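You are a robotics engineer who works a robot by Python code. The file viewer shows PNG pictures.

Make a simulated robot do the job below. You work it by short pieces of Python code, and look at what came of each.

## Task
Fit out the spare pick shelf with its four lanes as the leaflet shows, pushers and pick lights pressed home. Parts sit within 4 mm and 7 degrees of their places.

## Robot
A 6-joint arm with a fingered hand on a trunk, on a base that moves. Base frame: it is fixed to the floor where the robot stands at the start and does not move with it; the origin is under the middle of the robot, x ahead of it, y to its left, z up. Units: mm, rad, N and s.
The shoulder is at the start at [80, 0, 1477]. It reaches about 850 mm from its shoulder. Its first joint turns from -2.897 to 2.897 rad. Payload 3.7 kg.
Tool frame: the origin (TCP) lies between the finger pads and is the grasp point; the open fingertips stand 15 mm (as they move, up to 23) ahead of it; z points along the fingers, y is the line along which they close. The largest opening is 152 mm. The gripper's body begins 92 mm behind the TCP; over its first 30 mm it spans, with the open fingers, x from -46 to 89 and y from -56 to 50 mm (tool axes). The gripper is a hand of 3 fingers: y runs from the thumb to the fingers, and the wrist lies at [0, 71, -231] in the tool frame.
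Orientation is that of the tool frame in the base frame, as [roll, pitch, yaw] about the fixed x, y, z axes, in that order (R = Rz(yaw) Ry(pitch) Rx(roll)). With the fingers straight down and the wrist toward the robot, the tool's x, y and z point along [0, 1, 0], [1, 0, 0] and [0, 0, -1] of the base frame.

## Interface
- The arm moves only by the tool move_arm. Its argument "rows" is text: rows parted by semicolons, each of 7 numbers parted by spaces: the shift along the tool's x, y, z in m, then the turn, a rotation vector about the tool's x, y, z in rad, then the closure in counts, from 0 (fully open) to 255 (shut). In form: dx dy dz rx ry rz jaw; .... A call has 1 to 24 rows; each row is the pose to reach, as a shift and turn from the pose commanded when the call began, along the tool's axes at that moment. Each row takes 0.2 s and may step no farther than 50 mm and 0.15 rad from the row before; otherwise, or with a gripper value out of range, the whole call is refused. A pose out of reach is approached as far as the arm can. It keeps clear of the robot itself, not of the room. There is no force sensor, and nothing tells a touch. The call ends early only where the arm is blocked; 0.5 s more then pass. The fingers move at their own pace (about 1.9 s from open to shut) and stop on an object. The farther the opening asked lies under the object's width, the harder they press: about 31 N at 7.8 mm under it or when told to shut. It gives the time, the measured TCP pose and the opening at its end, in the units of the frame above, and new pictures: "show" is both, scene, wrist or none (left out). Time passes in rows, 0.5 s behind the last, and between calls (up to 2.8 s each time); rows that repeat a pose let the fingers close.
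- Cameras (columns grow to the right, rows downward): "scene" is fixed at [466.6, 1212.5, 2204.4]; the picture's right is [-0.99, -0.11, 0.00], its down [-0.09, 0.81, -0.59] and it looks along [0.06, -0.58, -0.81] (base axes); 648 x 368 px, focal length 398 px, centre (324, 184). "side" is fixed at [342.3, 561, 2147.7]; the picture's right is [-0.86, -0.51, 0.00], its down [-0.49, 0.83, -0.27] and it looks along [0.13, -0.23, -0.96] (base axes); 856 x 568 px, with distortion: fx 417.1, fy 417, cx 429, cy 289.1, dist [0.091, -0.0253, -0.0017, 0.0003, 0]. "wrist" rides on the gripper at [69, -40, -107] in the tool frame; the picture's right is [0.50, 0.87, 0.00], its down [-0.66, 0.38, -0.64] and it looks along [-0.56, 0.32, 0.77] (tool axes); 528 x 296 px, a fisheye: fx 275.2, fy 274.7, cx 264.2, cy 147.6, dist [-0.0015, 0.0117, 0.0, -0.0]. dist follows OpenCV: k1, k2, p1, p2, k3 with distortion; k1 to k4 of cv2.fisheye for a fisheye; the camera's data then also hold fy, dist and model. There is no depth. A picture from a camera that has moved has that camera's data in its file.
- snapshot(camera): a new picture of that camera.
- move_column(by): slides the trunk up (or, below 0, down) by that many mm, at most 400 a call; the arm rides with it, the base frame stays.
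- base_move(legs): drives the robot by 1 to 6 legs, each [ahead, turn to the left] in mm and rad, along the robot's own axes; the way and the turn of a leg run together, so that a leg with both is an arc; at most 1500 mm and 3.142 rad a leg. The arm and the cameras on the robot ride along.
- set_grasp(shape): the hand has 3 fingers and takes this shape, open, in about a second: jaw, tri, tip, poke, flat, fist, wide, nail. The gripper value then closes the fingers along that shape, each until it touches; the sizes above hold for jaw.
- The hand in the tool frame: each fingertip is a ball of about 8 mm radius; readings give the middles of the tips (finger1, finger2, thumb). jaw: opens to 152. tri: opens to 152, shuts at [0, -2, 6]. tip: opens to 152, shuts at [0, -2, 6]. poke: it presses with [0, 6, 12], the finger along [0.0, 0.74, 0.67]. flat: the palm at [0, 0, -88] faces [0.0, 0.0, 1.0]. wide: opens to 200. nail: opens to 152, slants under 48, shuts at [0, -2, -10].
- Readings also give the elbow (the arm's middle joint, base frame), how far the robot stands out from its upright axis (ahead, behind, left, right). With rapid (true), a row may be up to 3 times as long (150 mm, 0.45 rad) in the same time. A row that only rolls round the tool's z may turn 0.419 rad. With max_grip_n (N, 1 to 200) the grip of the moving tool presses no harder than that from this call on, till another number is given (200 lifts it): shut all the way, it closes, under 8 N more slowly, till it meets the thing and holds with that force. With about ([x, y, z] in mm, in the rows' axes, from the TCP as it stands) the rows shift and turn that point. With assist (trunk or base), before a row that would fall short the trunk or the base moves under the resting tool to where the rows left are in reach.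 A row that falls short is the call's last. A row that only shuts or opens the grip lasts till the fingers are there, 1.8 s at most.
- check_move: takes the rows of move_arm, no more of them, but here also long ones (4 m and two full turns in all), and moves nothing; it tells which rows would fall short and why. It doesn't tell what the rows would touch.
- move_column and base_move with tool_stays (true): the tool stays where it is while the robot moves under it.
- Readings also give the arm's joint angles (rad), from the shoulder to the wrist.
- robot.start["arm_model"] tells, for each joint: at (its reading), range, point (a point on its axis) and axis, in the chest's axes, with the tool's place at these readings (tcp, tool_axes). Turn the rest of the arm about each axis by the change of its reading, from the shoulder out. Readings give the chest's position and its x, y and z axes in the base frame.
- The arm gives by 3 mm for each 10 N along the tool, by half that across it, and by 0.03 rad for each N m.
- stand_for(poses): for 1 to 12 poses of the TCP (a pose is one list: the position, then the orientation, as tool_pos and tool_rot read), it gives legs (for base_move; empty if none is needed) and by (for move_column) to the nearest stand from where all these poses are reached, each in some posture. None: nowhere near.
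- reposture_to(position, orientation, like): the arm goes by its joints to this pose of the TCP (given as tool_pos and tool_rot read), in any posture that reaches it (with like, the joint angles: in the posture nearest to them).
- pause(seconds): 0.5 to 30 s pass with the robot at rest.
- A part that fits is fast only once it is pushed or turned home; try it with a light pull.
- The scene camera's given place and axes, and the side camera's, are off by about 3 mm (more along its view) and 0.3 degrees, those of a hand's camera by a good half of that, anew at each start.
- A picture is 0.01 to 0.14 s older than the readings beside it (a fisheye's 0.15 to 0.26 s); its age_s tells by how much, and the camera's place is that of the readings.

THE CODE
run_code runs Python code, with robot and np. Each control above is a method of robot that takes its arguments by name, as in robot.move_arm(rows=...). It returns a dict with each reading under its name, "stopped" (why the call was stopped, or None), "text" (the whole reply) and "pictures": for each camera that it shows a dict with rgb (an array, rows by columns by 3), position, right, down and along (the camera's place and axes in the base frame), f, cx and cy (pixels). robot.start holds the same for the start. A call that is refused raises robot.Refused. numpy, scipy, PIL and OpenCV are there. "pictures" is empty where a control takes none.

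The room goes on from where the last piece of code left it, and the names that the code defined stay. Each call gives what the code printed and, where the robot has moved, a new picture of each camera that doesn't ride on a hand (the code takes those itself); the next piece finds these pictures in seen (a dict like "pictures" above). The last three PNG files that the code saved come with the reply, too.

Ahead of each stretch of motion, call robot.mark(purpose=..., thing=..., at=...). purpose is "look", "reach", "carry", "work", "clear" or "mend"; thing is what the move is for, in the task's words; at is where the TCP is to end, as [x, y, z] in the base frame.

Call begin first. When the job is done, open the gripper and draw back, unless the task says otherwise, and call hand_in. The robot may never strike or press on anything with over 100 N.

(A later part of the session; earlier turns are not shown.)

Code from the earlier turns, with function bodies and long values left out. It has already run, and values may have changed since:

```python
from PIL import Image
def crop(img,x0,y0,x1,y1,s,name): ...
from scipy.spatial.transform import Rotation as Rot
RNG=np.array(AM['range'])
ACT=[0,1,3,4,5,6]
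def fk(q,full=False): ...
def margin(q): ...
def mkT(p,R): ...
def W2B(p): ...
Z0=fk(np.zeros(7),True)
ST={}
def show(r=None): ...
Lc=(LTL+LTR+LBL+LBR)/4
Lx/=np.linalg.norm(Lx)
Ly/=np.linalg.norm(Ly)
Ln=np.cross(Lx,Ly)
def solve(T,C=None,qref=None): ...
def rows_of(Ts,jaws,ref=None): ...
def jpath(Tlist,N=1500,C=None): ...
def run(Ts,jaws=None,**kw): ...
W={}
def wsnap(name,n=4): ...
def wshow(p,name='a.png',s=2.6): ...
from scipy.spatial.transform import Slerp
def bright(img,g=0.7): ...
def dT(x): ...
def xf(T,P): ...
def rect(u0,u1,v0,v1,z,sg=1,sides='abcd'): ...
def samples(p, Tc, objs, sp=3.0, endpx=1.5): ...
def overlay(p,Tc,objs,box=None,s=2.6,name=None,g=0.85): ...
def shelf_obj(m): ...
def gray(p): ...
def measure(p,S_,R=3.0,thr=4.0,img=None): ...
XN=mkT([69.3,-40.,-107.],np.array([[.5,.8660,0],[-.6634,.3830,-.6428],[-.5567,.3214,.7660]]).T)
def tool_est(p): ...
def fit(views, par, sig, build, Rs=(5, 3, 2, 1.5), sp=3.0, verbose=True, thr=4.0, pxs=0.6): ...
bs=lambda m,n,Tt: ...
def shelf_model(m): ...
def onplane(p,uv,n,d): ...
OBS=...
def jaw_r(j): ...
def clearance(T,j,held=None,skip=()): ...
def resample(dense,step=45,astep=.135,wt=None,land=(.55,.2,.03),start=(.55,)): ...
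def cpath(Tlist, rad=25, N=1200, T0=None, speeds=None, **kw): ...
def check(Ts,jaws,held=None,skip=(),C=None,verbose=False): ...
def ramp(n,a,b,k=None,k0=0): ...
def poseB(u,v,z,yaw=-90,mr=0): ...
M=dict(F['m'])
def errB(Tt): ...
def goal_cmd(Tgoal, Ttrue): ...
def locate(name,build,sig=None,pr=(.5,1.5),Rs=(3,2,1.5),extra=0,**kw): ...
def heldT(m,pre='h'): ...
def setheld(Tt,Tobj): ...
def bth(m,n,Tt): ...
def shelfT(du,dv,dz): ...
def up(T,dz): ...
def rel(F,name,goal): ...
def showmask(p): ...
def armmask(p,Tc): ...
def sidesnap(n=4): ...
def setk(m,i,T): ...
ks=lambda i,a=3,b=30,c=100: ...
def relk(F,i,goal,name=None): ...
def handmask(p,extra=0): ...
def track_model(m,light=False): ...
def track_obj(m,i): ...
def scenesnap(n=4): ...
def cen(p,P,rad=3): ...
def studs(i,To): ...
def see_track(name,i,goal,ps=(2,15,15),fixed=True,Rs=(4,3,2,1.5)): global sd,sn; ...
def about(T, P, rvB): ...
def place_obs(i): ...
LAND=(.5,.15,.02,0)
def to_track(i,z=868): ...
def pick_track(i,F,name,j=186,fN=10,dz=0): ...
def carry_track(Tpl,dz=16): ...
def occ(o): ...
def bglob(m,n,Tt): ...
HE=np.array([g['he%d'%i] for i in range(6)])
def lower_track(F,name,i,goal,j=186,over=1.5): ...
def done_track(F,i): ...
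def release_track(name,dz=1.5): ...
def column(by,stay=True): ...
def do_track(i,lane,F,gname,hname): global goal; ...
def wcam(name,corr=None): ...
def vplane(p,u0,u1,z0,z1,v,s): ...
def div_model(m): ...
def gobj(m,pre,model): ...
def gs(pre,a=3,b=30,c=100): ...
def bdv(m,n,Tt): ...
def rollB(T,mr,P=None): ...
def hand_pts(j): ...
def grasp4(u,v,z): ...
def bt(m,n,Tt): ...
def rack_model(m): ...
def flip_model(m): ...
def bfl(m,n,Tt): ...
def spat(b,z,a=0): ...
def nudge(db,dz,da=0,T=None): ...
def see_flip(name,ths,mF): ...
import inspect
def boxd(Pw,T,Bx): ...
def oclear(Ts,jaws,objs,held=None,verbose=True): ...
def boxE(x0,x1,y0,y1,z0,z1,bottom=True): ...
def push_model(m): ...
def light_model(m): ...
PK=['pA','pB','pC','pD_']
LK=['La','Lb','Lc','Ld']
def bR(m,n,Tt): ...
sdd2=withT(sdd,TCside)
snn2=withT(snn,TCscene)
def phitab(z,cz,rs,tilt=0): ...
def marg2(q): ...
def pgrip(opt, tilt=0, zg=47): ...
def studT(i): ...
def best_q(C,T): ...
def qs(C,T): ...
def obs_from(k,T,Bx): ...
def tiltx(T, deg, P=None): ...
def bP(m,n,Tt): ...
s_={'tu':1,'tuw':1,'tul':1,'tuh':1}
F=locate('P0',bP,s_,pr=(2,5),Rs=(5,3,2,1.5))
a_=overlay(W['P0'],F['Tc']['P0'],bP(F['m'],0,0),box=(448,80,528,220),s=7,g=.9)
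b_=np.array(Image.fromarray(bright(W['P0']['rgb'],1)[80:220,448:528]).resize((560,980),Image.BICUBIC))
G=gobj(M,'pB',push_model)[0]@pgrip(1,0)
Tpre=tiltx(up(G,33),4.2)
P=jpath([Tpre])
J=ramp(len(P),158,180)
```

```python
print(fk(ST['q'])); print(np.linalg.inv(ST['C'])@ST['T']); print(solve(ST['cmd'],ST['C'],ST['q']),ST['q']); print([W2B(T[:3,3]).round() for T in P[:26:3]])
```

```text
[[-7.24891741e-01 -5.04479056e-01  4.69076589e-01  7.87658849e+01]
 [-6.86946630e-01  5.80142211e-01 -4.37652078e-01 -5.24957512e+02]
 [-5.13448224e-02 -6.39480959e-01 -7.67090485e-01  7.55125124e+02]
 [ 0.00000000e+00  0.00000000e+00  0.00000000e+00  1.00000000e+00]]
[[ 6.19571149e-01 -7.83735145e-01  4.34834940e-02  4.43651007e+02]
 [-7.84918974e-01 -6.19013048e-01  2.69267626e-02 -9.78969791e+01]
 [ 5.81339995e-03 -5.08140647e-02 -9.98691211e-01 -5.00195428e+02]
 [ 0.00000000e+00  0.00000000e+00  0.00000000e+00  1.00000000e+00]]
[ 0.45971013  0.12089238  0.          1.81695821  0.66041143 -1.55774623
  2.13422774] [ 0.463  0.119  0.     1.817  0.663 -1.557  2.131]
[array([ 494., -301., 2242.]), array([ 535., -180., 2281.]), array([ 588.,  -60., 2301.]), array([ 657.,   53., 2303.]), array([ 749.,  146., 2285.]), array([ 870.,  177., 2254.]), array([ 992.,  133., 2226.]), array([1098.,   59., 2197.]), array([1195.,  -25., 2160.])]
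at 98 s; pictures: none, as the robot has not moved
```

```python
T0=np.eye(4); T0=np.linalg.inv(fk(np.zeros(7)))@Z0[0]; FK0=T0.copy()
src=inspect.getsource(fk).replace('T=T@T0','T=T@FK0'); exec(src)
print((fk(ST['q'])-np.linalg.inv(ST['C'])@ST['T']).round(3))
P=jpath([Tpre]); J=ramp(len(P),158,180)
check(P,J,verbose=True)
print([np.degrees(np.arccos(-T[2,2])).round() for T in P])
```

```text
[[-0.    -0.     0.001 -0.583]
 [-0.     0.001  0.001 -0.46 ]
 [-0.    -0.002  0.    -0.346]
 [ 0.     0.     0.     0.   ]]
0 [682.3 186.3 968.8] 159 [ 0.47  0.14  1.77  0.63 -1.57  2.05] m 0.44 71 stud1
1 [694.3 155.3 957. ] 160 [ 0.5   0.18  1.7   0.57 -1.59  1.9 ] m 0.41 62 stud0
2 [704.5 125.5 947.3] 161 [ 0.53  0.22  1.62  0.51 -1.62  1.74] m 0.39 49 stud0
3 [712.9  96.7 939.2] 162 [ 0.56  0.25  1.54  0.45 -1.64  1.59] m 0.37 40 back
4 [719.6  70.1 932.5] 163 [ 0.59  0.29  1.46  0.4  -1.66  1.44] m 0.34 31 back
5 [724.6  45.2 926.6] 164 [ 0.61  0.33  1.38  0.34 -1.69  1.28] m 0.32 23 back
6 [727.8  22.6 921.5] 165 [ 0.64  0.36  1.3   0.28 -1.71  1.13] m 0.30 17 back
7 [729.1   2.2 916.7] 166 [ 0.67  0.4   1.22  0.22 -1.73  0.98] m 0.28 18 back
8 [728.4 -16.  912.3] 167 [ 0.7   0.44  1.14  0.16 -1.75  0.82] m 0.25 28 back
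9 [725.6 -31.6 908.2] 169 [ 0.73  0.48  1.07  0.1  -1.78  0.67] m 0.23 36 leaflet
10 [720.6 -45.2 904.4] 170 [ 0.75  0.51  0.99  0.05 -1.8   0.53] m 0.21 41 Lb
11 [713.3 -56.5 901.1] 171 [ 0.78  0.55  0.91 -0.01 -1.82  0.38] m 0.19 36 Lb
12 [703.7 -65.9 898.6] 172 [ 0.81  0.58  0.84 -0.06 -1.84  0.23] m 0.16 37 Lb
13 [691.9 -73.3 897.1] 173 [ 0.83  0.62  0.76 -0.12 -1.86  0.09] m 0.14 24 pB
14 [678. -79. 897.] 174 [ 0.86  0.65  0.69 -0.17 -1.89 -0.06] m 0.12 9 pB
15 [662.4 -83.  898.5] 175 [ 0.88  0.69  0.62 -0.23 -1.91 -0.19] m 0.10 -2 pB
16 [645.1 -85.6 901.9] 176 [ 0.91  0.72  0.55 -0.28 -1.93 -0.33] m 0.08 4 pB
17 [634.9 -86.5 904.7] 177 [ 0.92  0.74  0.51 -0.31 -1.94 -0.41] m 0.07 8 pB
18 [631.2 -86.7 905.8] 178 [ 0.93  0.75  0.49 -0.32 -1.94 -0.44] m 0.07 9 pB
19 [630.6 -86.7 906. ] 180 [ 0.93  0.75  0.49 -0.32 -1.94 -0.44] m 0.06 9 pB
rows 20 margin 0.06 dq 0.15 clear -2 pB@15
[np.float64(3.0), np.float64(7.0), np.float64(12.0), np.float64(17.0), np.float64(20.0), np.float64(23.0), np.float64(25.0), np.float64(26.0), np.float64(27.0), np.float64(26.0), np.float64(24.0), np.float64(22.0), np.float64(19.0), np.float64(16.0), np.float64(11.0), np.float64(7.0), np.float64(3.0), np.float64(3.0), np.float64(4.0), np.float64(4.0)]
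at 98 s; pictures: none, as the robot has not moved
```

```python
from scipy.optimize import least_squares
def clear_all(T,H,skip=()):
    Pw=xf(T,H[:,:3]); P_=W2B(Pw); ks_=[k for k in OBS if k not in skip]
    lo=np.array([OBS[k][0] for k in ks_],float)[:,None]; hi=np.array([OBS[k][1] for k in ks_],float)[:,None]
    D=np.maximum(lo-P_,P_-hi); d=np.linalg.norm(np.maximum(0,D),axis=2)+np.minimum(0,D.max(2))-H[:,3]
    q=Pw-Lc; l=np.c_[np.maximum(0,np.abs(q@Lx)-210),np.maximum(0,np.abs(q@Ly)-153),np.minimum(0,q@Ln)]
    return np.r_[d.min(1),(np.linalg.norm(l,axis=1)-H[:,3]).min()]
def opath(Ta,Tb,ja,jb=None,held=None,cl=22,skip=(),wt=1.,nb=3,C=None,N=30,grow=.6,qa=None):
    # smooth joint path from Ta to Tb, bent so as to keep clear, inside the joint limits and upright
    C=ST['C'] if C is None else C; jb=ja if jb is None else jb
    qa=best_q(C,Ta); qb=best_q(C,Tb); s=np.linspace(0,1,N); A5=[0,1,3,4,5]
    Hs=[hand_pts(ja+(jb-ja)*x) if held is None else np.r_[hand_pts(ja),held] for x in s]
    ca=clear_all(Ta,Hs[0],skip); cb=clear_all(Tb,Hs[-1],skip); mg=min(.12,margin(qa),margin(qb)); m4=min(.55,qa[3],qb[3])
    def Qof(x,s):
        Q=qa+(qb-qa)*s[:,None]; Q[:,A5]+=np.sin(np.pi*np.outer(s,np.arange(1,nb+1)))@x.reshape(nb,5); return Q
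    def res(x):
        Q=Qof(x,s); Ts=[C@fk(q) for q in Q]; P_=np.array([T[:3,3] for T in Ts]); R_=np.array([T[:3,:3] for T in Ts])
        da=np.linalg.norm(P_-P_[0],axis=1)[:,None]; db=np.linalg.norm(P_-P_[-1],axis=1)[:,None]
        need=np.minimum(cl,np.minimum(ca+grow*da,cb+grow*db)); c=np.array([clear_all(T,H,skip) for T,H in zip(Ts,Hs)])
        return np.r_[np.diff(P_,axis=0).ravel()/12,np.diff(P_,2,axis=0).ravel()/5,np.diff(R_,axis=0).ravel()*8,wt*R_[:,:2,2].ravel()*3,np.maximum(0,need-c).ravel()*.7,
                     np.maximum(0,mg-(Q-RNG[:,0]))[:,ACT].ravel()*150,np.maximum(0,mg-(RNG[:,1]-Q))[:,ACT].ravel()*150,np.maximum(0,m4-Q[:,3])*60]
    x=least_squares(res,np.zeros(nb*5),diff_step=None,x_scale=.1,max_nfev=25).x
    D=[C@fk(q) for q in Qof(x,np.linspace(0,1,900))]; D[0]=Ta; D[-1]=Tb; return D
def line(Ta,Tb,N=200):
    R=Slerp([0,1],Rot.from_matrix([Ta[:3,:3],Tb[:3,:3]]))(np.linspace(0,1,N)).as_matrix()
    return [mkT(Ta[:3,3]+(Tb[:3,3]-Ta[:3,3])*x,r) for x,r in zip(np.linspace(0,1,N),R)]
def rows(parts,land=LAND,start=(.55,)):
    # parts: list of (dense poses, step in mm)
    D=[parts[0][0][0]]; w=[]
    for d,st in parts: D+=list(d[1:]); w+=[45/st]*(len(d)-1)
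    return [D[i] for i in resample(D,wt=np.array(w),land=land,start=start)]
import time; t_=time.time()
D=opath(ST['cmd'],Tpre,158,180); P=rows([(D,45)]); J=ramp(len(P),158,180,k=len(P)-4); print(time.time()-t_)
check(P,J,verbose=True); print([int(np.degrees(np.arccos(-T[2,2]))) for T in P])
```

```text
5.197554349899292
0 [677.6 190.7 971.9] 159 [ 0.48  0.15  1.78  0.66 -1.6   2.05] m 0.40 74 stud1
1 [681.9 168.1 965.3] 160 [ 0.52  0.19  1.7   0.66 -1.69  1.91] m 0.32 69 stud1
2 [685.3 145.5 958.7] 162 [ 0.57  0.24  1.62  0.66 -1.77  1.75] m 0.24 65 stud0
3 [687.8 122.8 950.9] 163 [ 0.62  0.28  1.53  0.66 -1.84  1.58] m 0.17 54 stud0
4 [689.9  98.3 940.3] 164 [ 0.68  0.32  1.42  0.65 -1.89  1.38] m 0.11 40 stud0
5 [693.   69.8 927.4] 166 [ 0.74  0.38  1.29  0.61 -1.93  1.17] m 0.08 33 stud0
6 [697.1  37.8 916.5] 167 [ 0.79  0.45  1.13  0.53 -1.94  0.95] m 0.06 33 backcomb
7 [700.4   7.9 911.9] 169 [ 0.82  0.53  0.98  0.42 -1.94  0.77] m 0.06 31 backcomb
8 [702.1 -17.8 912.6] 170 [ 0.84  0.6   0.86  0.31 -1.94  0.62] m 0.06 48 back
9 [701.9 -39.9 916.7] 171 [ 0.85  0.67  0.75  0.2  -1.94  0.48] m 0.06 57 pB
10 [699.9 -58.1 922.2] 173 [ 0.85  0.72  0.66  0.1  -1.94  0.35] m 0.06 55 pB
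11 [695.4 -73.2 927.5] 174 [ 0.86  0.77  0.58 -0.01 -1.94  0.22] m 0.06 45 pB
12 [688.1 -84.1 930.3] 175 [ 0.87  0.79  0.53 -0.1  -1.94  0.09] m 0.06 39 pB
13 [677.2 -90.8 929. ] 177 [ 0.88  0.8   0.49 -0.17 -1.94 -0.05] m 0.06 33 pB
14 [662.2 -92.5 922.7] 178 [ 0.9   0.79  0.48 -0.24 -1.94 -0.2 ] m 0.06 24 pB
15 [644.1 -90.  913. ] 180 [ 0.91  0.77  0.48 -0.29 -1.94 -0.34] m 0.06 16 pB
16 [633.9 -87.6 907.6] 180 [ 0.92  0.75  0.49 -0.31 -1.94 -0.42] m 0.06 11 pB
17 [631.1 -86.9 906.2] 180 [ 0.93  0.75  0.49 -0.32 -1.94 -0.44] m 0.06 10 pB
18 [630.6 -86.7 906. ] 180 [ 0.93  0.75  0.49 -0.32 -1.94 -0.44] m 0.06 9 pB
19 [630.6 -86.7 906. ] 180 [ 0.93  0.75  0.49 -0.32 -1.94 -0.44] m 0.06 9 pB
rows 20 margin 0.06 dq 0.22 clear 9 pB@18
[1, 1, 3, 3, 3, 3, 4, 5, 7, 8, 9, 9, 9, 8, 5, 3, 3, 4, 4, 4]
at 98 s; pictures: none, as the robot has not moved
```

```python
def opath(Ta,Tb,ja,jb=None,held=None,cl=22,skip=(),wt=1.,nb=3,C=None,N=30,grow=.6,mm=.14):
    C=ST['C'] if C is None else C; jb=ja if jb is None else jb
    qa=best_q(C,Ta); qb=best_q(C,Tb); s=np.linspace(0,1,N); A5=[0,1,3,4,5]
    Hs=[hand_pts(ja+(jb-ja)*x) if held is None else np.r_[hand_pts(ja),held] for x in s]
    ca=clear_all(Ta,Hs[0],skip); cb=clear_all(Tb,Hs[-1],skip)
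    mg=np.minimum(mm,np.minimum(margin(qa)+.3*s,margin(qb)+.3*(1-s)))[:,None]; m4=np.minimum(.6,np.minimum(qa[3]+.3*s,qb[3]+.3*(1-s)))
    def Qof(x,s):
        Q=qa+(qb-qa)*s[:,None]; Q[:,A5]+=np.sin(np.pi*np.outer(s,np.arange(1,nb+1)))@x.reshape(nb,5); return Q
    def res(x):
        Q=Qof(x,s); Ts=[C@fk(q) for q in Q]; P_=np.array([T[:3,3] for T in Ts]); R_=np.array([T[:3,:3] for T in Ts])
        da=np.linalg.norm(P_-P_[0],axis=1)[:,None]; db=np.linalg.norm(P_-P_[-1],axis=1)[:,None]
        need=np.minimum(cl,np.minimum(ca+grow*da,cb+grow*db)); c=np.array([clear_all(T,H,skip) for T,H in zip(Ts,Hs)])
        return np.r_[np.diff(P_,axis=0).ravel()/12,np.diff(P_,2,axis=0).ravel()/5,np.diff(R_,axis=0).ravel()*8,wt*R_[:,:2,2].ravel()*3,np.maximum(0,need-c).ravel()*.7,
                     np.maximum(0,mg-(Q-RNG[:,0]))[:,ACT].ravel()*150,np.maximum(0,mg-(RNG[:,1]-Q))[:,ACT].ravel()*150,np.maximum(0,m4-Q[:,3])*60]
    x=least_squares(res,np.zeros(nb*5),x_scale=.1,max_nfev=25).x
    D=[C@fk(q) for q in Qof(x,np.linspace(0,1,900))]; D[0]=Ta; D[-1]=Tb; return D
def ask(P,J):
    if np.isscalar(J): J=[J]*len(P)
    k=np.unique(np.linspace(0,len(P)-1,min(24,len(P))).round().astype(int))
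    t=robot.check_move(rows=rows_of([P[i] for i in k],[J[i] for i in k]))['text']; print(t[:500]); return t
D=opath(ST['cmd'],Tpre,158,180,wt=.6); P=rows([(D,45)]); J=ramp(len(P),158,180,k=len(P)-4)
mm_,cl_=check(P,J,verbose=True); print([int(np.degrees(np.arccos(-T[2,2]))) for T in P]); t=ask(P,J)
```

```text
0 [678.4 190.7 971.6] 159 [ 0.47  0.15  1.78  0.64 -1.6   2.06] m 0.41 74 stud1
1 [684.  168.2 965. ] 160 [ 0.49  0.19  1.7   0.61 -1.67  1.93] m 0.33 68 stud1
2 [688.9 144.9 959.3] 161 [ 0.52  0.24  1.63  0.58 -1.75  1.79] m 0.26 67 stud0
3 [692.7 120.1 952.6] 163 [ 0.56  0.28  1.56  0.55 -1.81  1.62] m 0.20 51 stud0
4 [695.8  92.8 942.4] 164 [ 0.62  0.3   1.48  0.53 -1.85  1.43] m 0.16 38 stud0
5 [699.6  60.5 928.1] 165 [ 0.69  0.33  1.38  0.49 -1.86  1.2 ] m 0.15 36 stud0
6 [705.   26.1 915.1] 167 [ 0.74  0.38  1.27  0.41 -1.85  0.98] m 0.16 25 back
7 [710.1  -4.4 908.3] 168 [ 0.77  0.43  1.15  0.31 -1.84  0.81] m 0.17 27 back
8 [713.8 -29.2 907. ] 169 [ 0.78  0.5   1.04  0.21 -1.84  0.67] m 0.17 45 back
9 [716.1 -50.1 909.5] 170 [ 0.79  0.56  0.93  0.1  -1.84  0.55] m 0.17 46 Lb
10 [716.7 -67.4 914.5] 172 [ 0.79  0.62  0.83  0.01 -1.85  0.44] m 0.16 45 Lb
11 [714.9 -81.8 920.8] 173 [ 0.8   0.67  0.74 -0.09 -1.86  0.32] m 0.15 53 Lb
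12 [710.  -93.2 926.8] 174 [ 0.8   0.72  0.66 -0.17 -1.87  0.2 ] m 0.14 51 pB
13 [ 700.7 -100.8  930.3] 176 [ 0.82  0.76  0.59 -0.25 -1.88  0.07] m 0.12 46 pB
14 [ 686.2 -103.6  929. ] 177 [ 0.84  0.78  0.53 -0.3  -1.9  -0.06] m 0.11 36 pB
15 [ 666.8 -100.9  922.3] 178 [ 0.87  0.78  0.5  -0.32 -1.92 -0.21] m 0.09 24 pB
16 [645.3 -93.4 912.5] 180 [ 0.9   0.76  0.49 -0.32 -1.93 -0.35] m 0.07 15 pB
17 [634.3 -88.5 907.6] 180 [ 0.92  0.75  0.49 -0.32 -1.94 -0.42] m 0.07 11 pB
18 [630.6 -86.7 906. ] 180 [ 0.93  0.75  0.49 -0.32 -1.94 -0.44] m 0.06 9 pB
19 [630.6 -86.7 906. ] 180 [ 0.93  0.75  0.49 -0.32 -1.94 -0.44] m 0.06 9 pB
20 [630.6 -86.7 906. ] 180 [ 0.93  0.75  0.49 -0.32 -1.94 -0.44] m 0.06 9 pB
rows 21 margin 0.06 dq 0.23 clear 9 pB@18
[1, 4, 7, 9, 10, 12, 14, 17, 19, 20, 21, 21, 20, 18, 15, 10, 5, 4, 4, 4, 4]
every row is in reach
fingertips at the last pose, as now bent (base frame): [[631.0, -180.0, 898.0], [610.0, -242.0, 898.0], [568.0, -193.0, 901.0]]
at 98 s; pictures: scene, side
```

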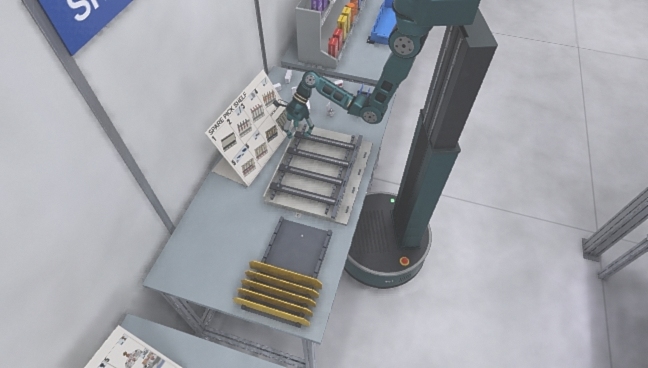

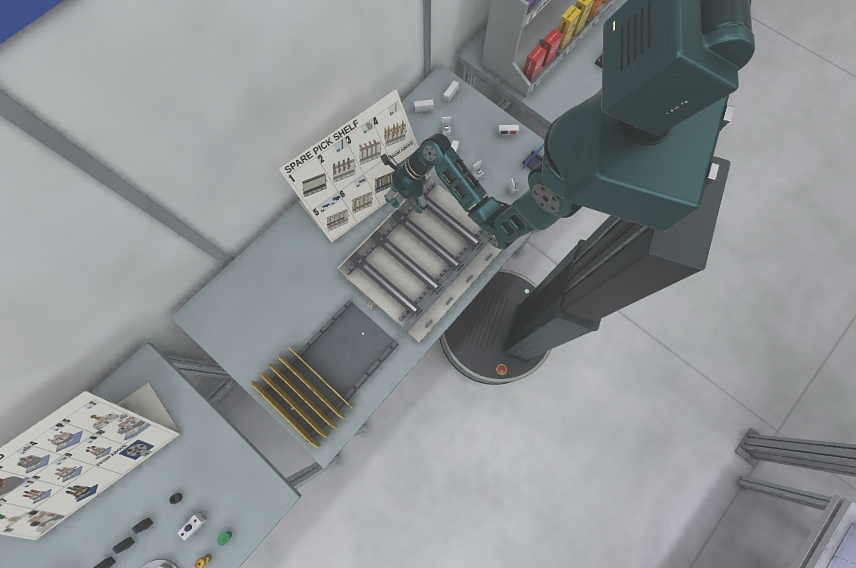

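```python
robot.mark(purpose='reach',thing='pusher',at=G[:3,3].round().tolist())
run(P,J); show(); wsnap('PB1',8)
Tc=tool_est(W['PB1'])@XN@dT(HE)
a_=overlay(W['PB1'],Tc,bP(M,0,0),name='a.png'); crop(bright(W['PB1']['rgb'],1),180,40,360,220,6,'b.png')
```

```text
t 101.9 at [631.1 -86.8 905.7] meas-cmd [ 0.5 -0.1 -0.3] [-3. -0.  4.] open 44.3 chest 1476.4
t 101.9 stopped None tcpB [631.1 -86.8 905.7] rot [-3.069, 0.003, 1.255] open 44.3 q [0.927, 0.749, 0.0, 0.482, -0.321, -1.936, -0.438]
  tips [[26.9, 14.9, 5.8], [-26.6, 14.6, 6.1], [0.2, -31.3, 7.3]] base [225.3 134.4] 20.9 chest z 1476.4
at 102 s; pictures: scene, side, a.png, b.png
```

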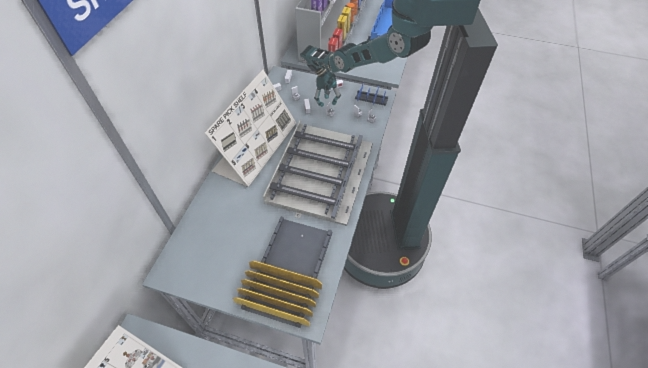

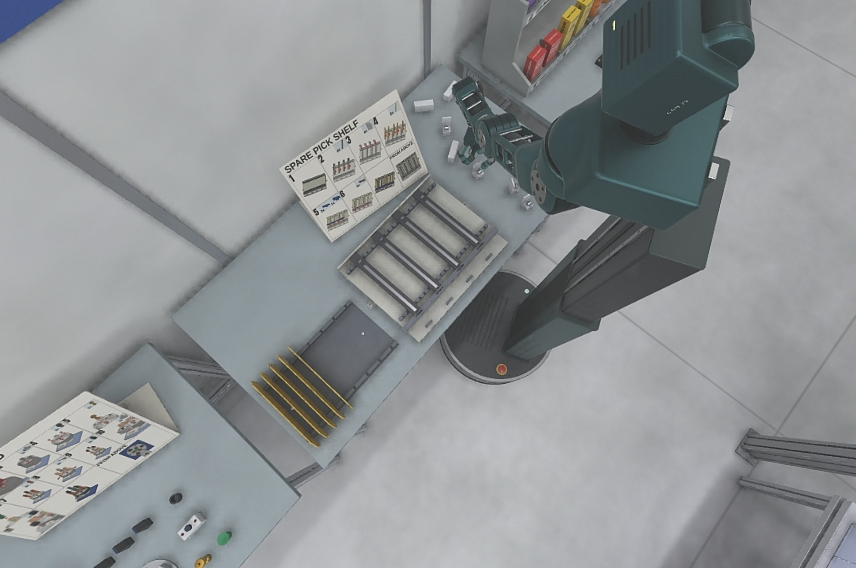

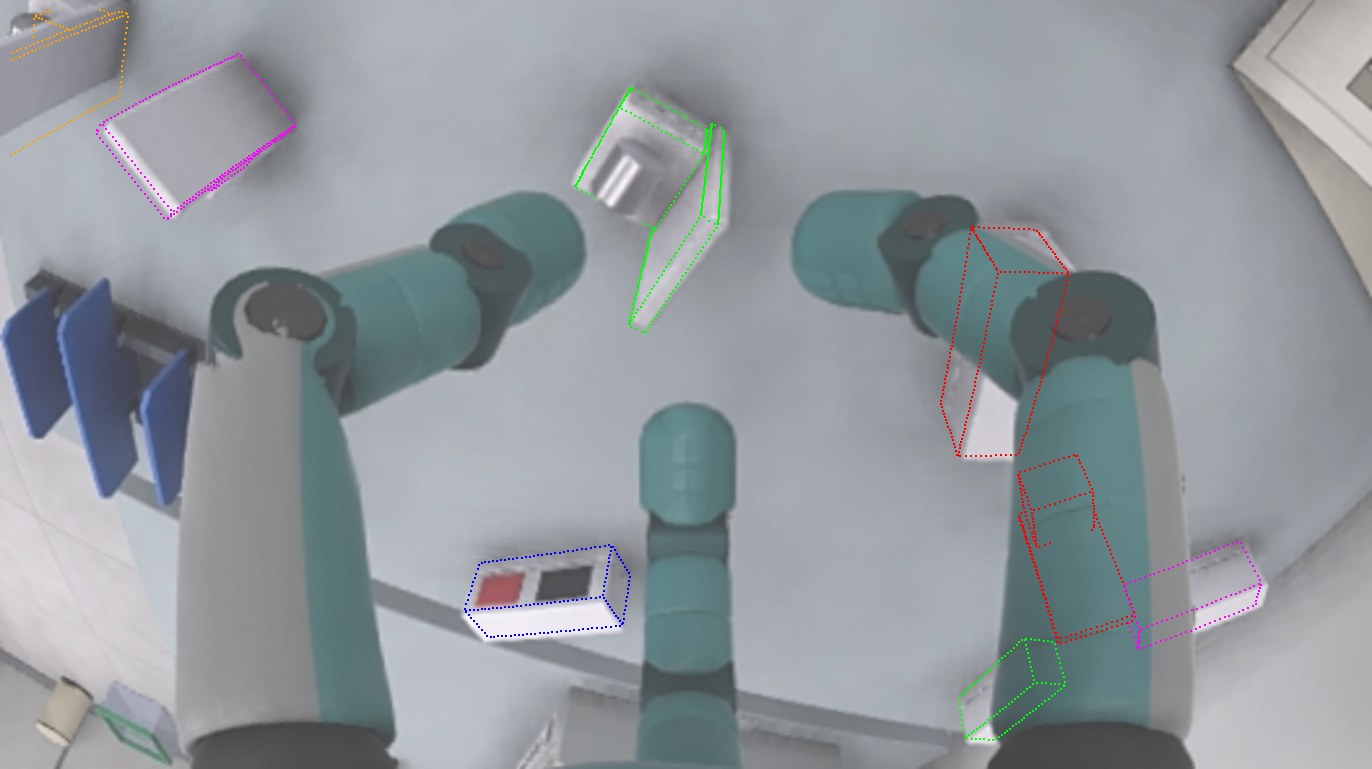

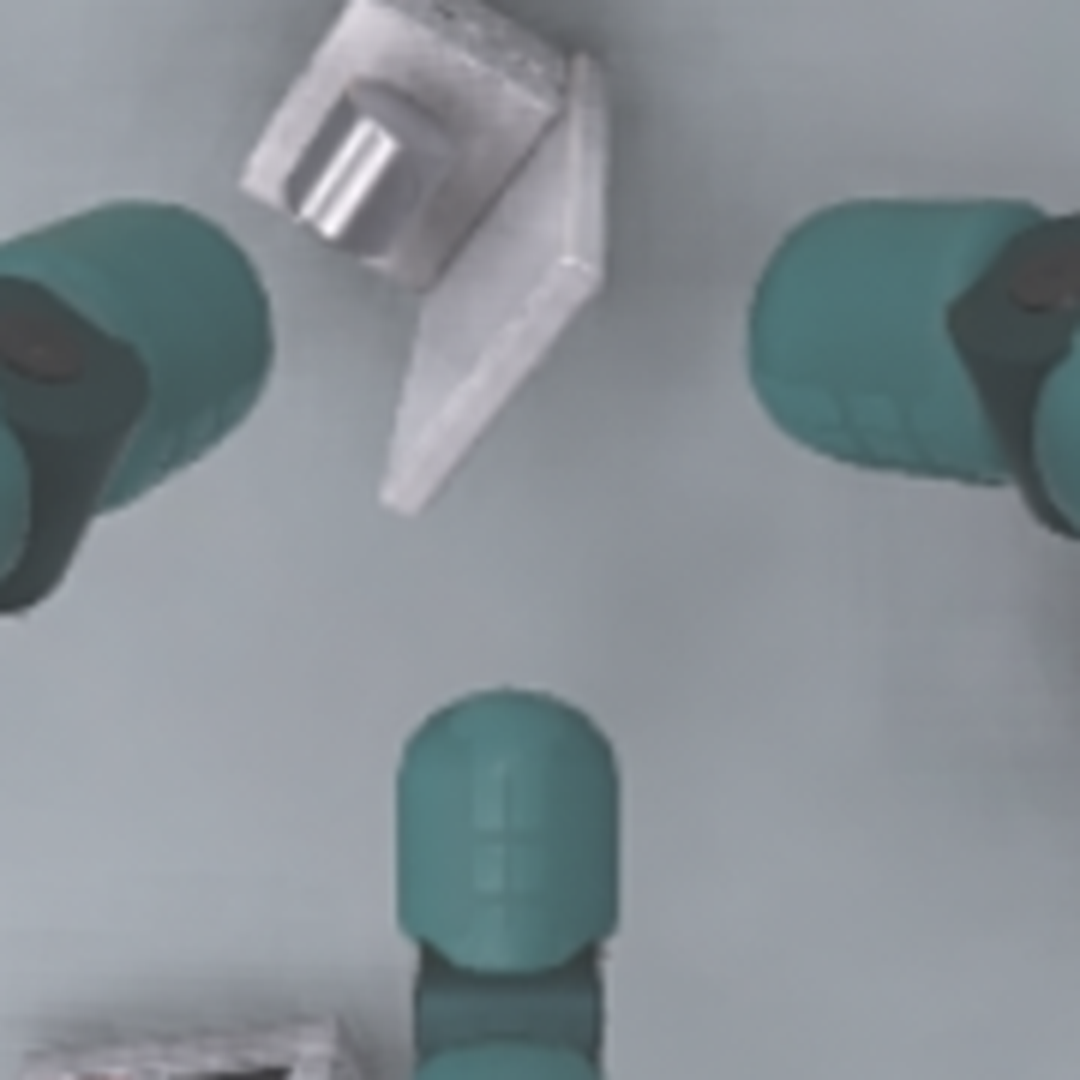

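```python
def push_model(m):
    L=m['pL']/2;w=m['pW']/2;h=m['pH'];x0=m['px0'];x1=x0+m['pT'];d=m['pD']/2;z0=m['pz0'];z1=m['pZ']
    E=rect(x1,L,-w,w,h,1,'bcd')+rect(x1,L,-w,w,0,0,'bcd')+[[(L,y,0),(L,y,h),(0,0,0)] for y in(-w,w)]+[[(x1,-w,h),(x1,w,h),(0,0,0)]]+boxE(x0,x1,-d,d,z0,z1)
    cx,cr,cw,cz=m['pcx'],m['pcr'],m['pcw']/2,m['pcz']; an=np.radians(np.arange(-60,241,30))
    for y in(-cw,cw): E+=[[(cx+cr*np.cos(a),y,cz+cr*np.sin(a)),(cx+cr*np.cos(b),y,cz+cr*np.sin(b)),(0,0,0)] for a,b in zip(an[:-1],an[1:])]
    return np.array(E,float),np.array([[(x1,-w,0),(L,w,h)],[(x0,-d,z0),(x1,d,z1)],[(cx-cr*.68,-cw,h),(cx+cr*.68,cw,cz+cr*.68)],[(cx-cr*.93,-cw,cz-cr*.3),(cx+cr*.93,cw,cz+cr*.3)]],float)
M.update(pcx=2,pcr=7,pcw=12,pcz=27.5)
W['PB1']['mask']=handmask(W['PB1']); W['P0']['mask']=handmask(W['P0'])
def bP2(m,n,Tt): return bP(m,n,Tt) if n=='P0' else bR(m,n,Tt)
sig={}
for k in PK+LK: sig.update({k+'u':3,k+'v':3,k+'y':60})
sig.update(pL=2,pW=2,pH=3,px0=1.5,pT=1,pD=2,pZ=2,lD=2,lL=2,lH=2,pcx=2,pcr=1.5,pcw=2,pcz=2,pz0=1)
Fp=fit([('P0',W['P0'],(1,3)),('PB1',W['PB1'],(.8,3)),('side',sdd2,(.1,.1)),('scene',snn2,(.1,.1))],M,sig,bP2,Rs=(2.5,2,1.5,1.2),sp=1.2,thr=2)
def zoom2(name,F,build,box,s,fn,g=1.0):
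    p=W[name]; a_=overlay(p,F['Tc'][name],build(F['m'],name,F['Tt'][name]),box=box,s=s,g=g)
    b_=np.array(Image.fromarray(bright(p['rgb'],g)[box[1]:box[3],box[0]:box[2]]).resize((a_.shape[1],a_.shape[0]),Image.BICUBIC)); Image.fromarray(np.hstack([a_,b_])).save(fn)
zoom2('PB1',Fp,bP2,(210,22,295,137),8.5,'a.png'); zoom2('P0',Fp,bP2,(468,85,528,145),12,'b.png')
```

```text
pAu=810.78(0.79) pAv=-141.33(0.87) pAy=2395.54(36.68) pBu=613.08(0.69) pBv=-84.02(0.32) pBy=2962.44(5.07) pCu=480.44(0.56) pCv=-123.37(0.66) pCy=-2249.82(10.03) pD_u=412.89(0.78) pD_v=-110.45(0.50) pD_y=3081.17(21.95) Lau=642.28(0.33) Lav=-285.03(0.60) Lay=-872.18(9.27) Lbu=735.87(0.20) Lbv=-90.54(0.31) Lby=3598.50(6.08) Lcu=901.90(0.50) Lcv=-271.77(1.17) Lcy=146.57(18.52) Ldu=937.21(0.52) Ldv=-161.50(0.51) Ldy=2442.20(22.22) pL=25.83(1.38) pW=27.12(0.27) pH=20.42(0.36) px0=-17.16(0.69) pT=3.88(0.14) pD=30.60(0.21) pZ=61.74(0.32) lD=21.67(0.24) lL=70.00(0.31) lH=30.02(0.27) pcx=1.95(0.72) pcr=7.08(0.21) pcw=13.06(0.29) pcz=28.57(0.54) pz0=0.89(0.60)
   P0 n 5481 med 0.24 corr [1.9 0.5 0.2 0.8 0.1 0.7]
   PB1 n 1393 med 0.28 corr [-1.3  0.3  1.9  0.2  2.1  2.2]
   side n 423 med 0.27 corr [-0. -0. -0.  0. -0. -0.]
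   scene n 245 med 0.35 corr [-0.  0.  0. -0. -0. -0.]
at 102 s; pictures: a.png, b.png
```

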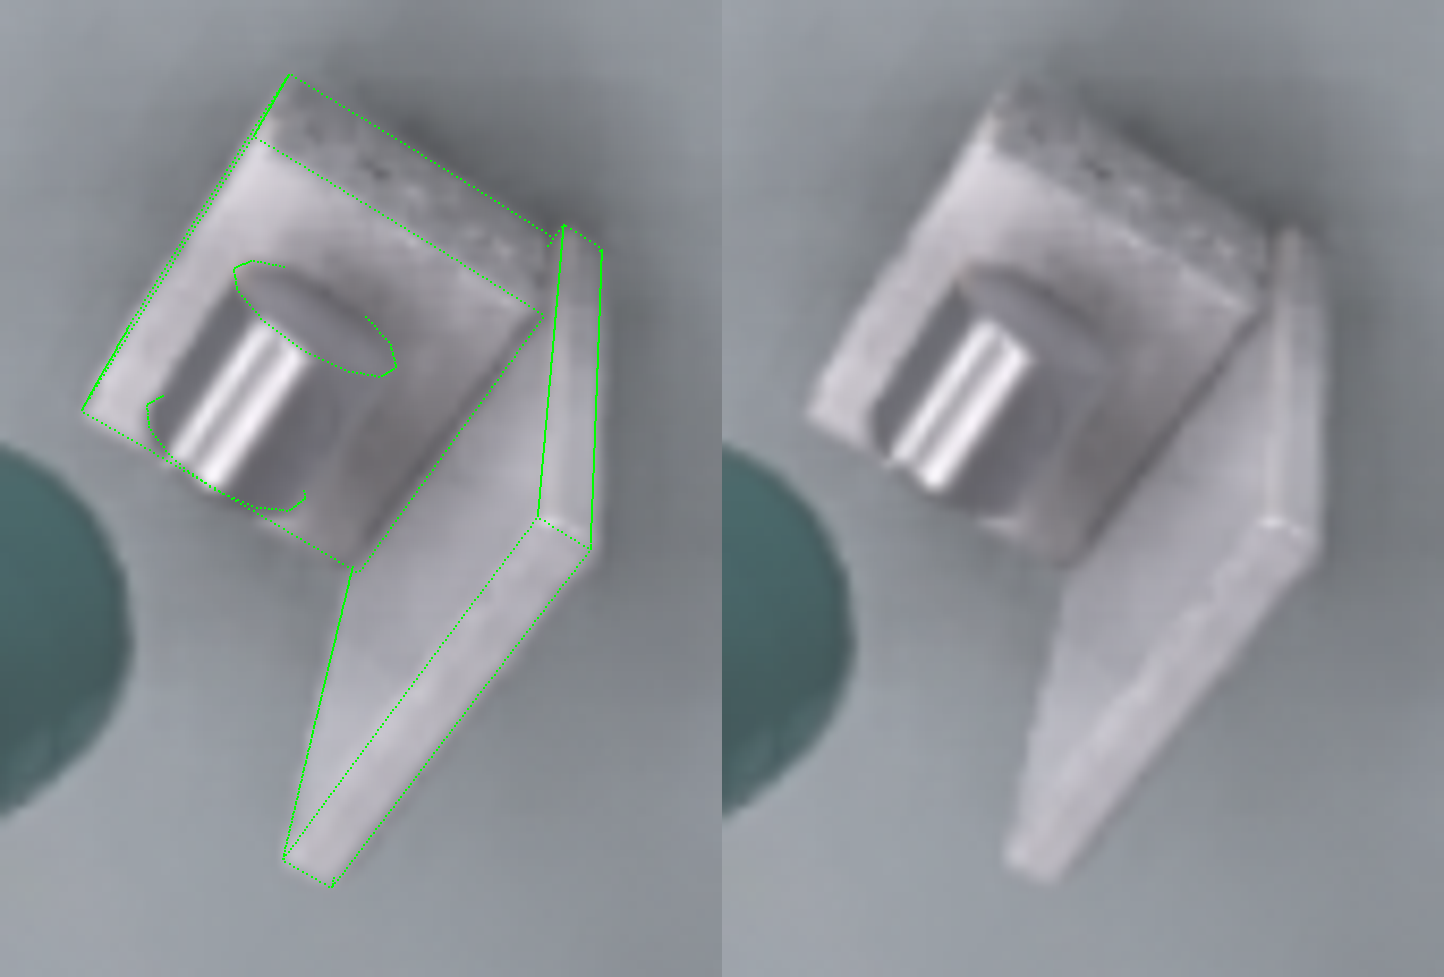

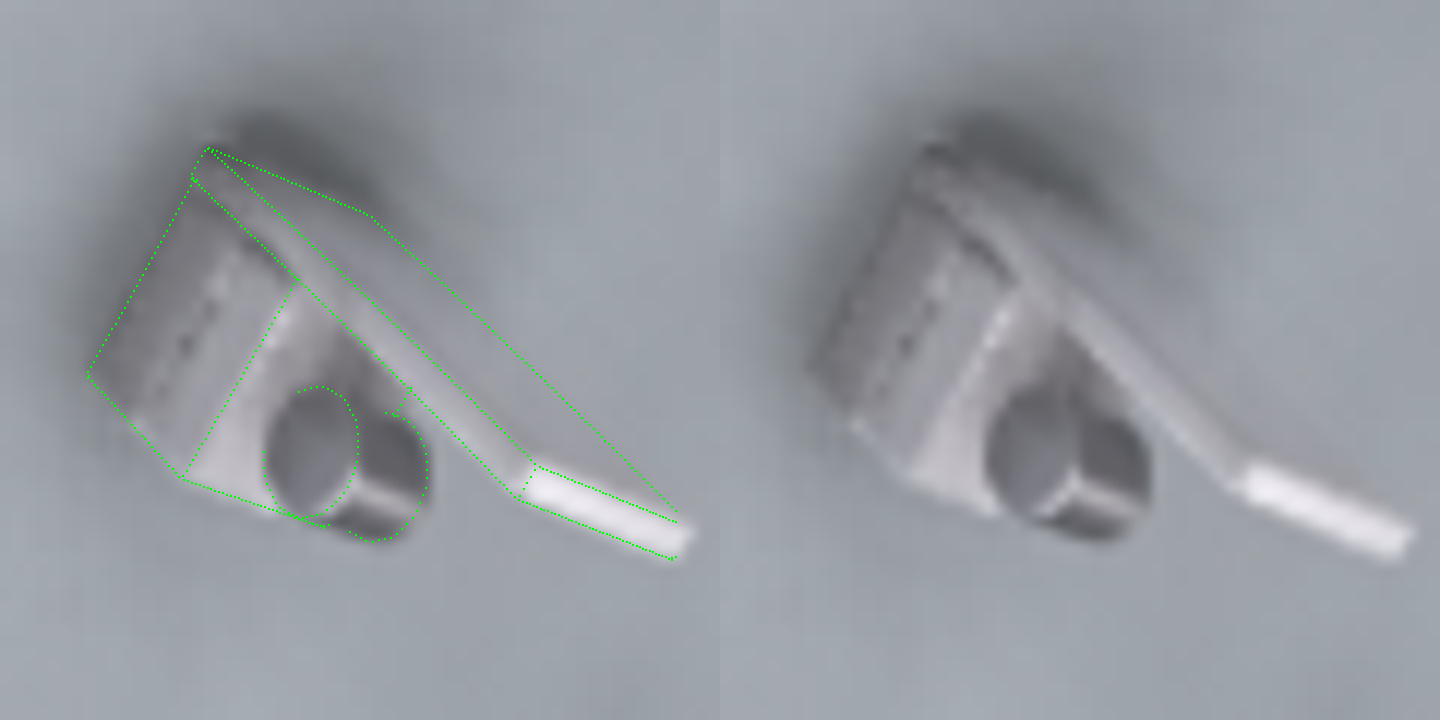

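```python
M.update({k:Fp['m'][k] for k in sig})
for k in PK: o=gobj(M,k,push_model); obs_from(k,o[0],o[2])
def pgrip(opt,tilt=0,zg=47,off=3.8):
    s=-1 if opt==1 else 1; y=np.array([s,0,0.]); z=np.array([0,0,-1.]); R=np.c_[np.cross(y,z),y,z]@Rot.from_rotvec([0,np.radians(tilt),0]).as_matrix()
    return mkT(np.array([M['px0']+M['pT']/2,0,zg])+y*off-R[:,2]*6,R)
G=gobj(M,'pB',push_model)[0]@pgrip(1,0); Tt=Fp['Tt']['PB1']; print(errB(Tt))
Tg=goal_cmd(G,Tt); print(qs(ST['C'],Tg))
P=cpath([Tg],step=14,land=(.5,.1,0),start=(.6,)); J=ramp(len(P),180,195,k=len(P)-2); check(P,J,skip=('pB',)); oclear([T@np.linalg.inv(ST['cmd'])@Tt for T in P],J,[gobj(M,'pB',push_model)])
run(P,J); show(); wsnap('PB2',6)
F=locate('PB2',bR,{'pBu':1,'pBv':1,'pBy':20},pr=(1,3),sp=1.5); zoom2('PB2',F,bR,(190,35,350,185),4.5,'a.png')
print(errB(F['Tt']['PB2'])); D=np.linalg.inv(G)@F['Tt']['PB2']; D=np.linalg.inv(gobj(F['m'],'pB',push_model)[0]@pgrip(1))@F['Tt']['PB2']; print(D[:3,3].round(2),(Rot.from_matrix(D[:3,:3]).as_rotvec()*1000).round())
```

```text
(array([ 1.53, -1.1 , -2.15]), array([-1.3,  0.1,  0.9]))
m0.22 q4 0.39 q6 -1.78 q7 -0.37
rows 6 margin 0.09 dq 0.05 clear 40 bench@4
[[12.7  9.8  9.2  6.3  5.2  5.2]]
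t 103.4 at [630.1 -85.5 874.8] meas-cmd [-0.1  0.8 -0.4] [ 0. -2.  3.] open 33.3 chest 1476.4
t 103.4 stopped None tcpB [630.1 -85.5 874.8] rot [3.14, -0.002, 1.204] open 33.3 q [0.951, 0.744, 0.0, 0.382, -0.262, -1.777, -0.375]
  tips [[21.6, 12.8, 6.2], [-22.9, 12.6, 6.3], [0.0, -25.5, 7.0]] base [225.2 134.4] 20.9 chest z 1476.4
pBu=612.61(0.23) pBv=-83.46(0.14) pBy=2954.84(5.62)
   PB2 n 1082 med 0.35 corr [-1.1  0.4  1.  -0.3  1.5  4.1]
(array([ 0.18, -0.15, -1.4 ]), array([ 1. , -1. , -1.3]))
[ 0.36 -0.94 -0.75] [-1.  2. -5.]
at 103 s; pictures: scene, side, a.png
```

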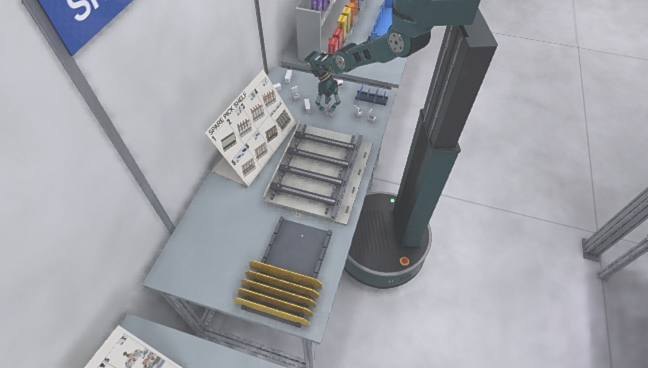

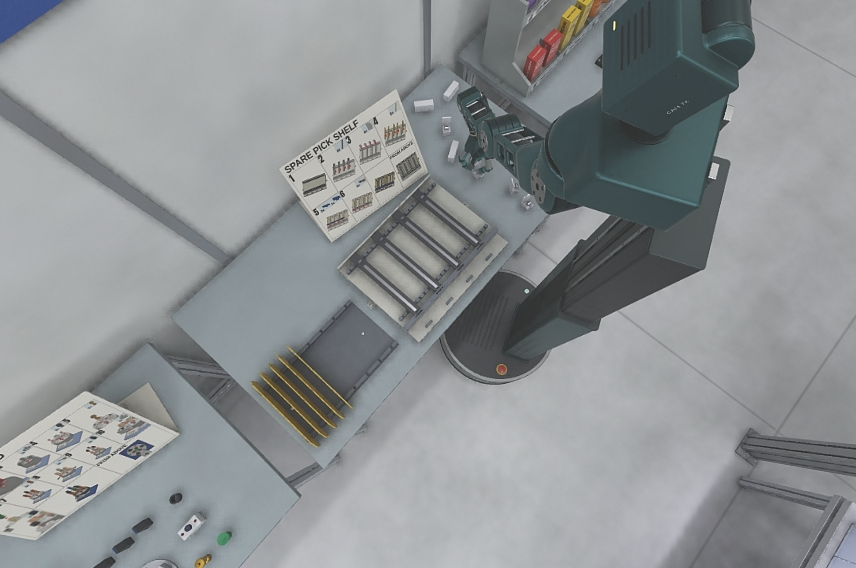

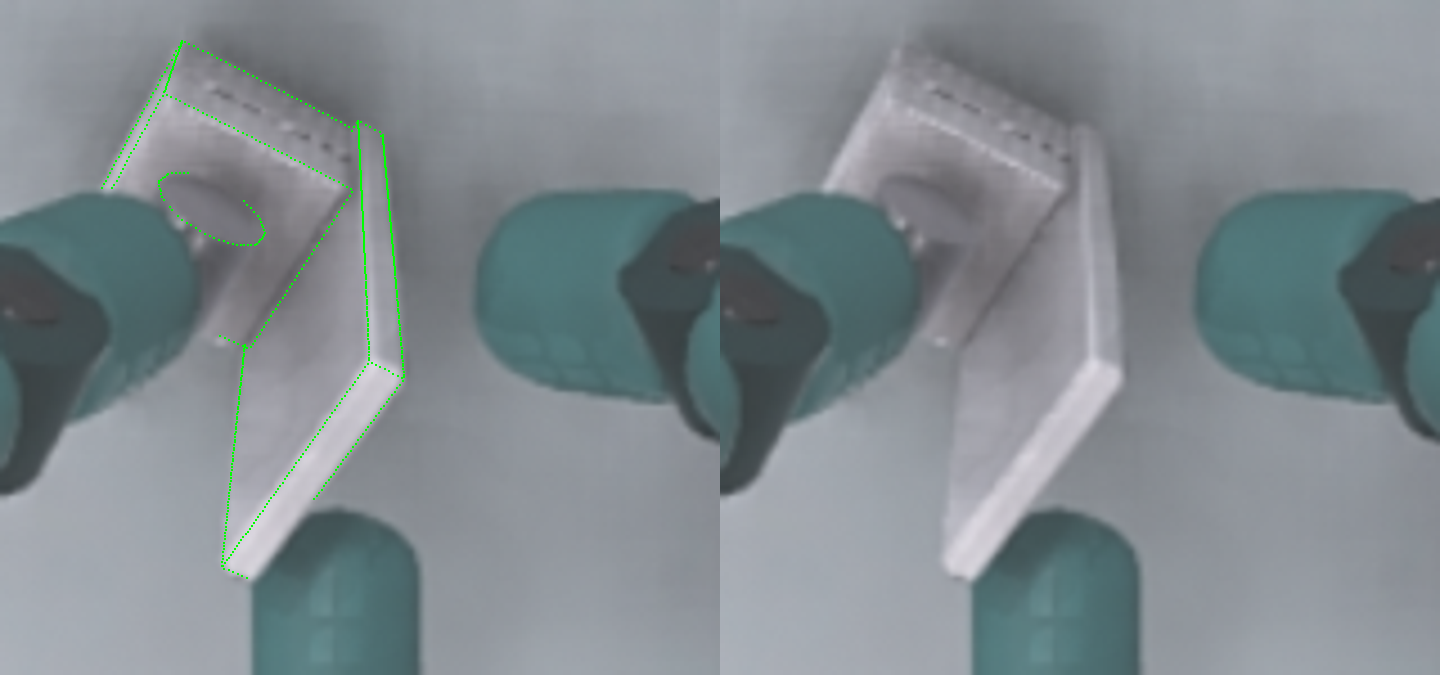

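```python
M.update({k:F['m'][k] for k in('pBu','pBv','pBy')})
run([ST['cmd']],255,max_grip_n=20); show(); wsnap('PB3',6)
def inhand(F,name,pre,model,G0):
    To=gobj(F['m'],pre,model)[0]; D=np.linalg.inv(F['Tt'][name])@To; E=D@G0
    print('in hand: shift',E[:3,3].round(2),'turn',(Rot.from_matrix(E[:3,:3]).as_rotvec()*1000).round()); return D
M['pBrx']=0; M['pBry']=0
F=locate('PB3',bR,gs('pB',2,40,40),pr=(.5,1.5),sp=1.2,Rs=(5,3,2,1.5)); zoom2('PB3',F,bR,(190,35,350,185),4.5,'a.png'); Dh=inhand(F,'PB3','pB',push_model,pgrip(1)); wshow(W['PB3'],'b.png')
```

```text
t 104.9 at [630.3 -85.7 874.9] meas-cmd [ 0.   0.6 -0.3] [ 0. -2.  3.] open 6.5 chest 1476.4
t 104.9 stopped None tcpB [630.3 -85.7 874.9] rot [3.14, -0.002, 1.204] open 6.5 q [0.951, 0.744, 0.0, 0.384, -0.262, -1.777, -0.377]
  tips [[7.2, 4.3, 5.8], [-8.3, 5.4, 4.0], [0.5, -13.2, 6.4]] base [225.2 134.4] 20.9 chest z 1476.4
pBu=610.54(0.17) pBv=-84.09(0.23) pBz=821.58(0.48) pBy=3011.36(4.95) pBry=8.74(3.58) pBrx=16.36(6.58)
   PB3 n 1316 med 0.32 corr [-1.   0.1  1.  -0.2  0.8  2.7]
in hand: shift [ 0.7  -1.33 -0.9 ] turn [ -8. -18. -50.]
at 105 s; pictures: scene, side, a.png, b.png
```

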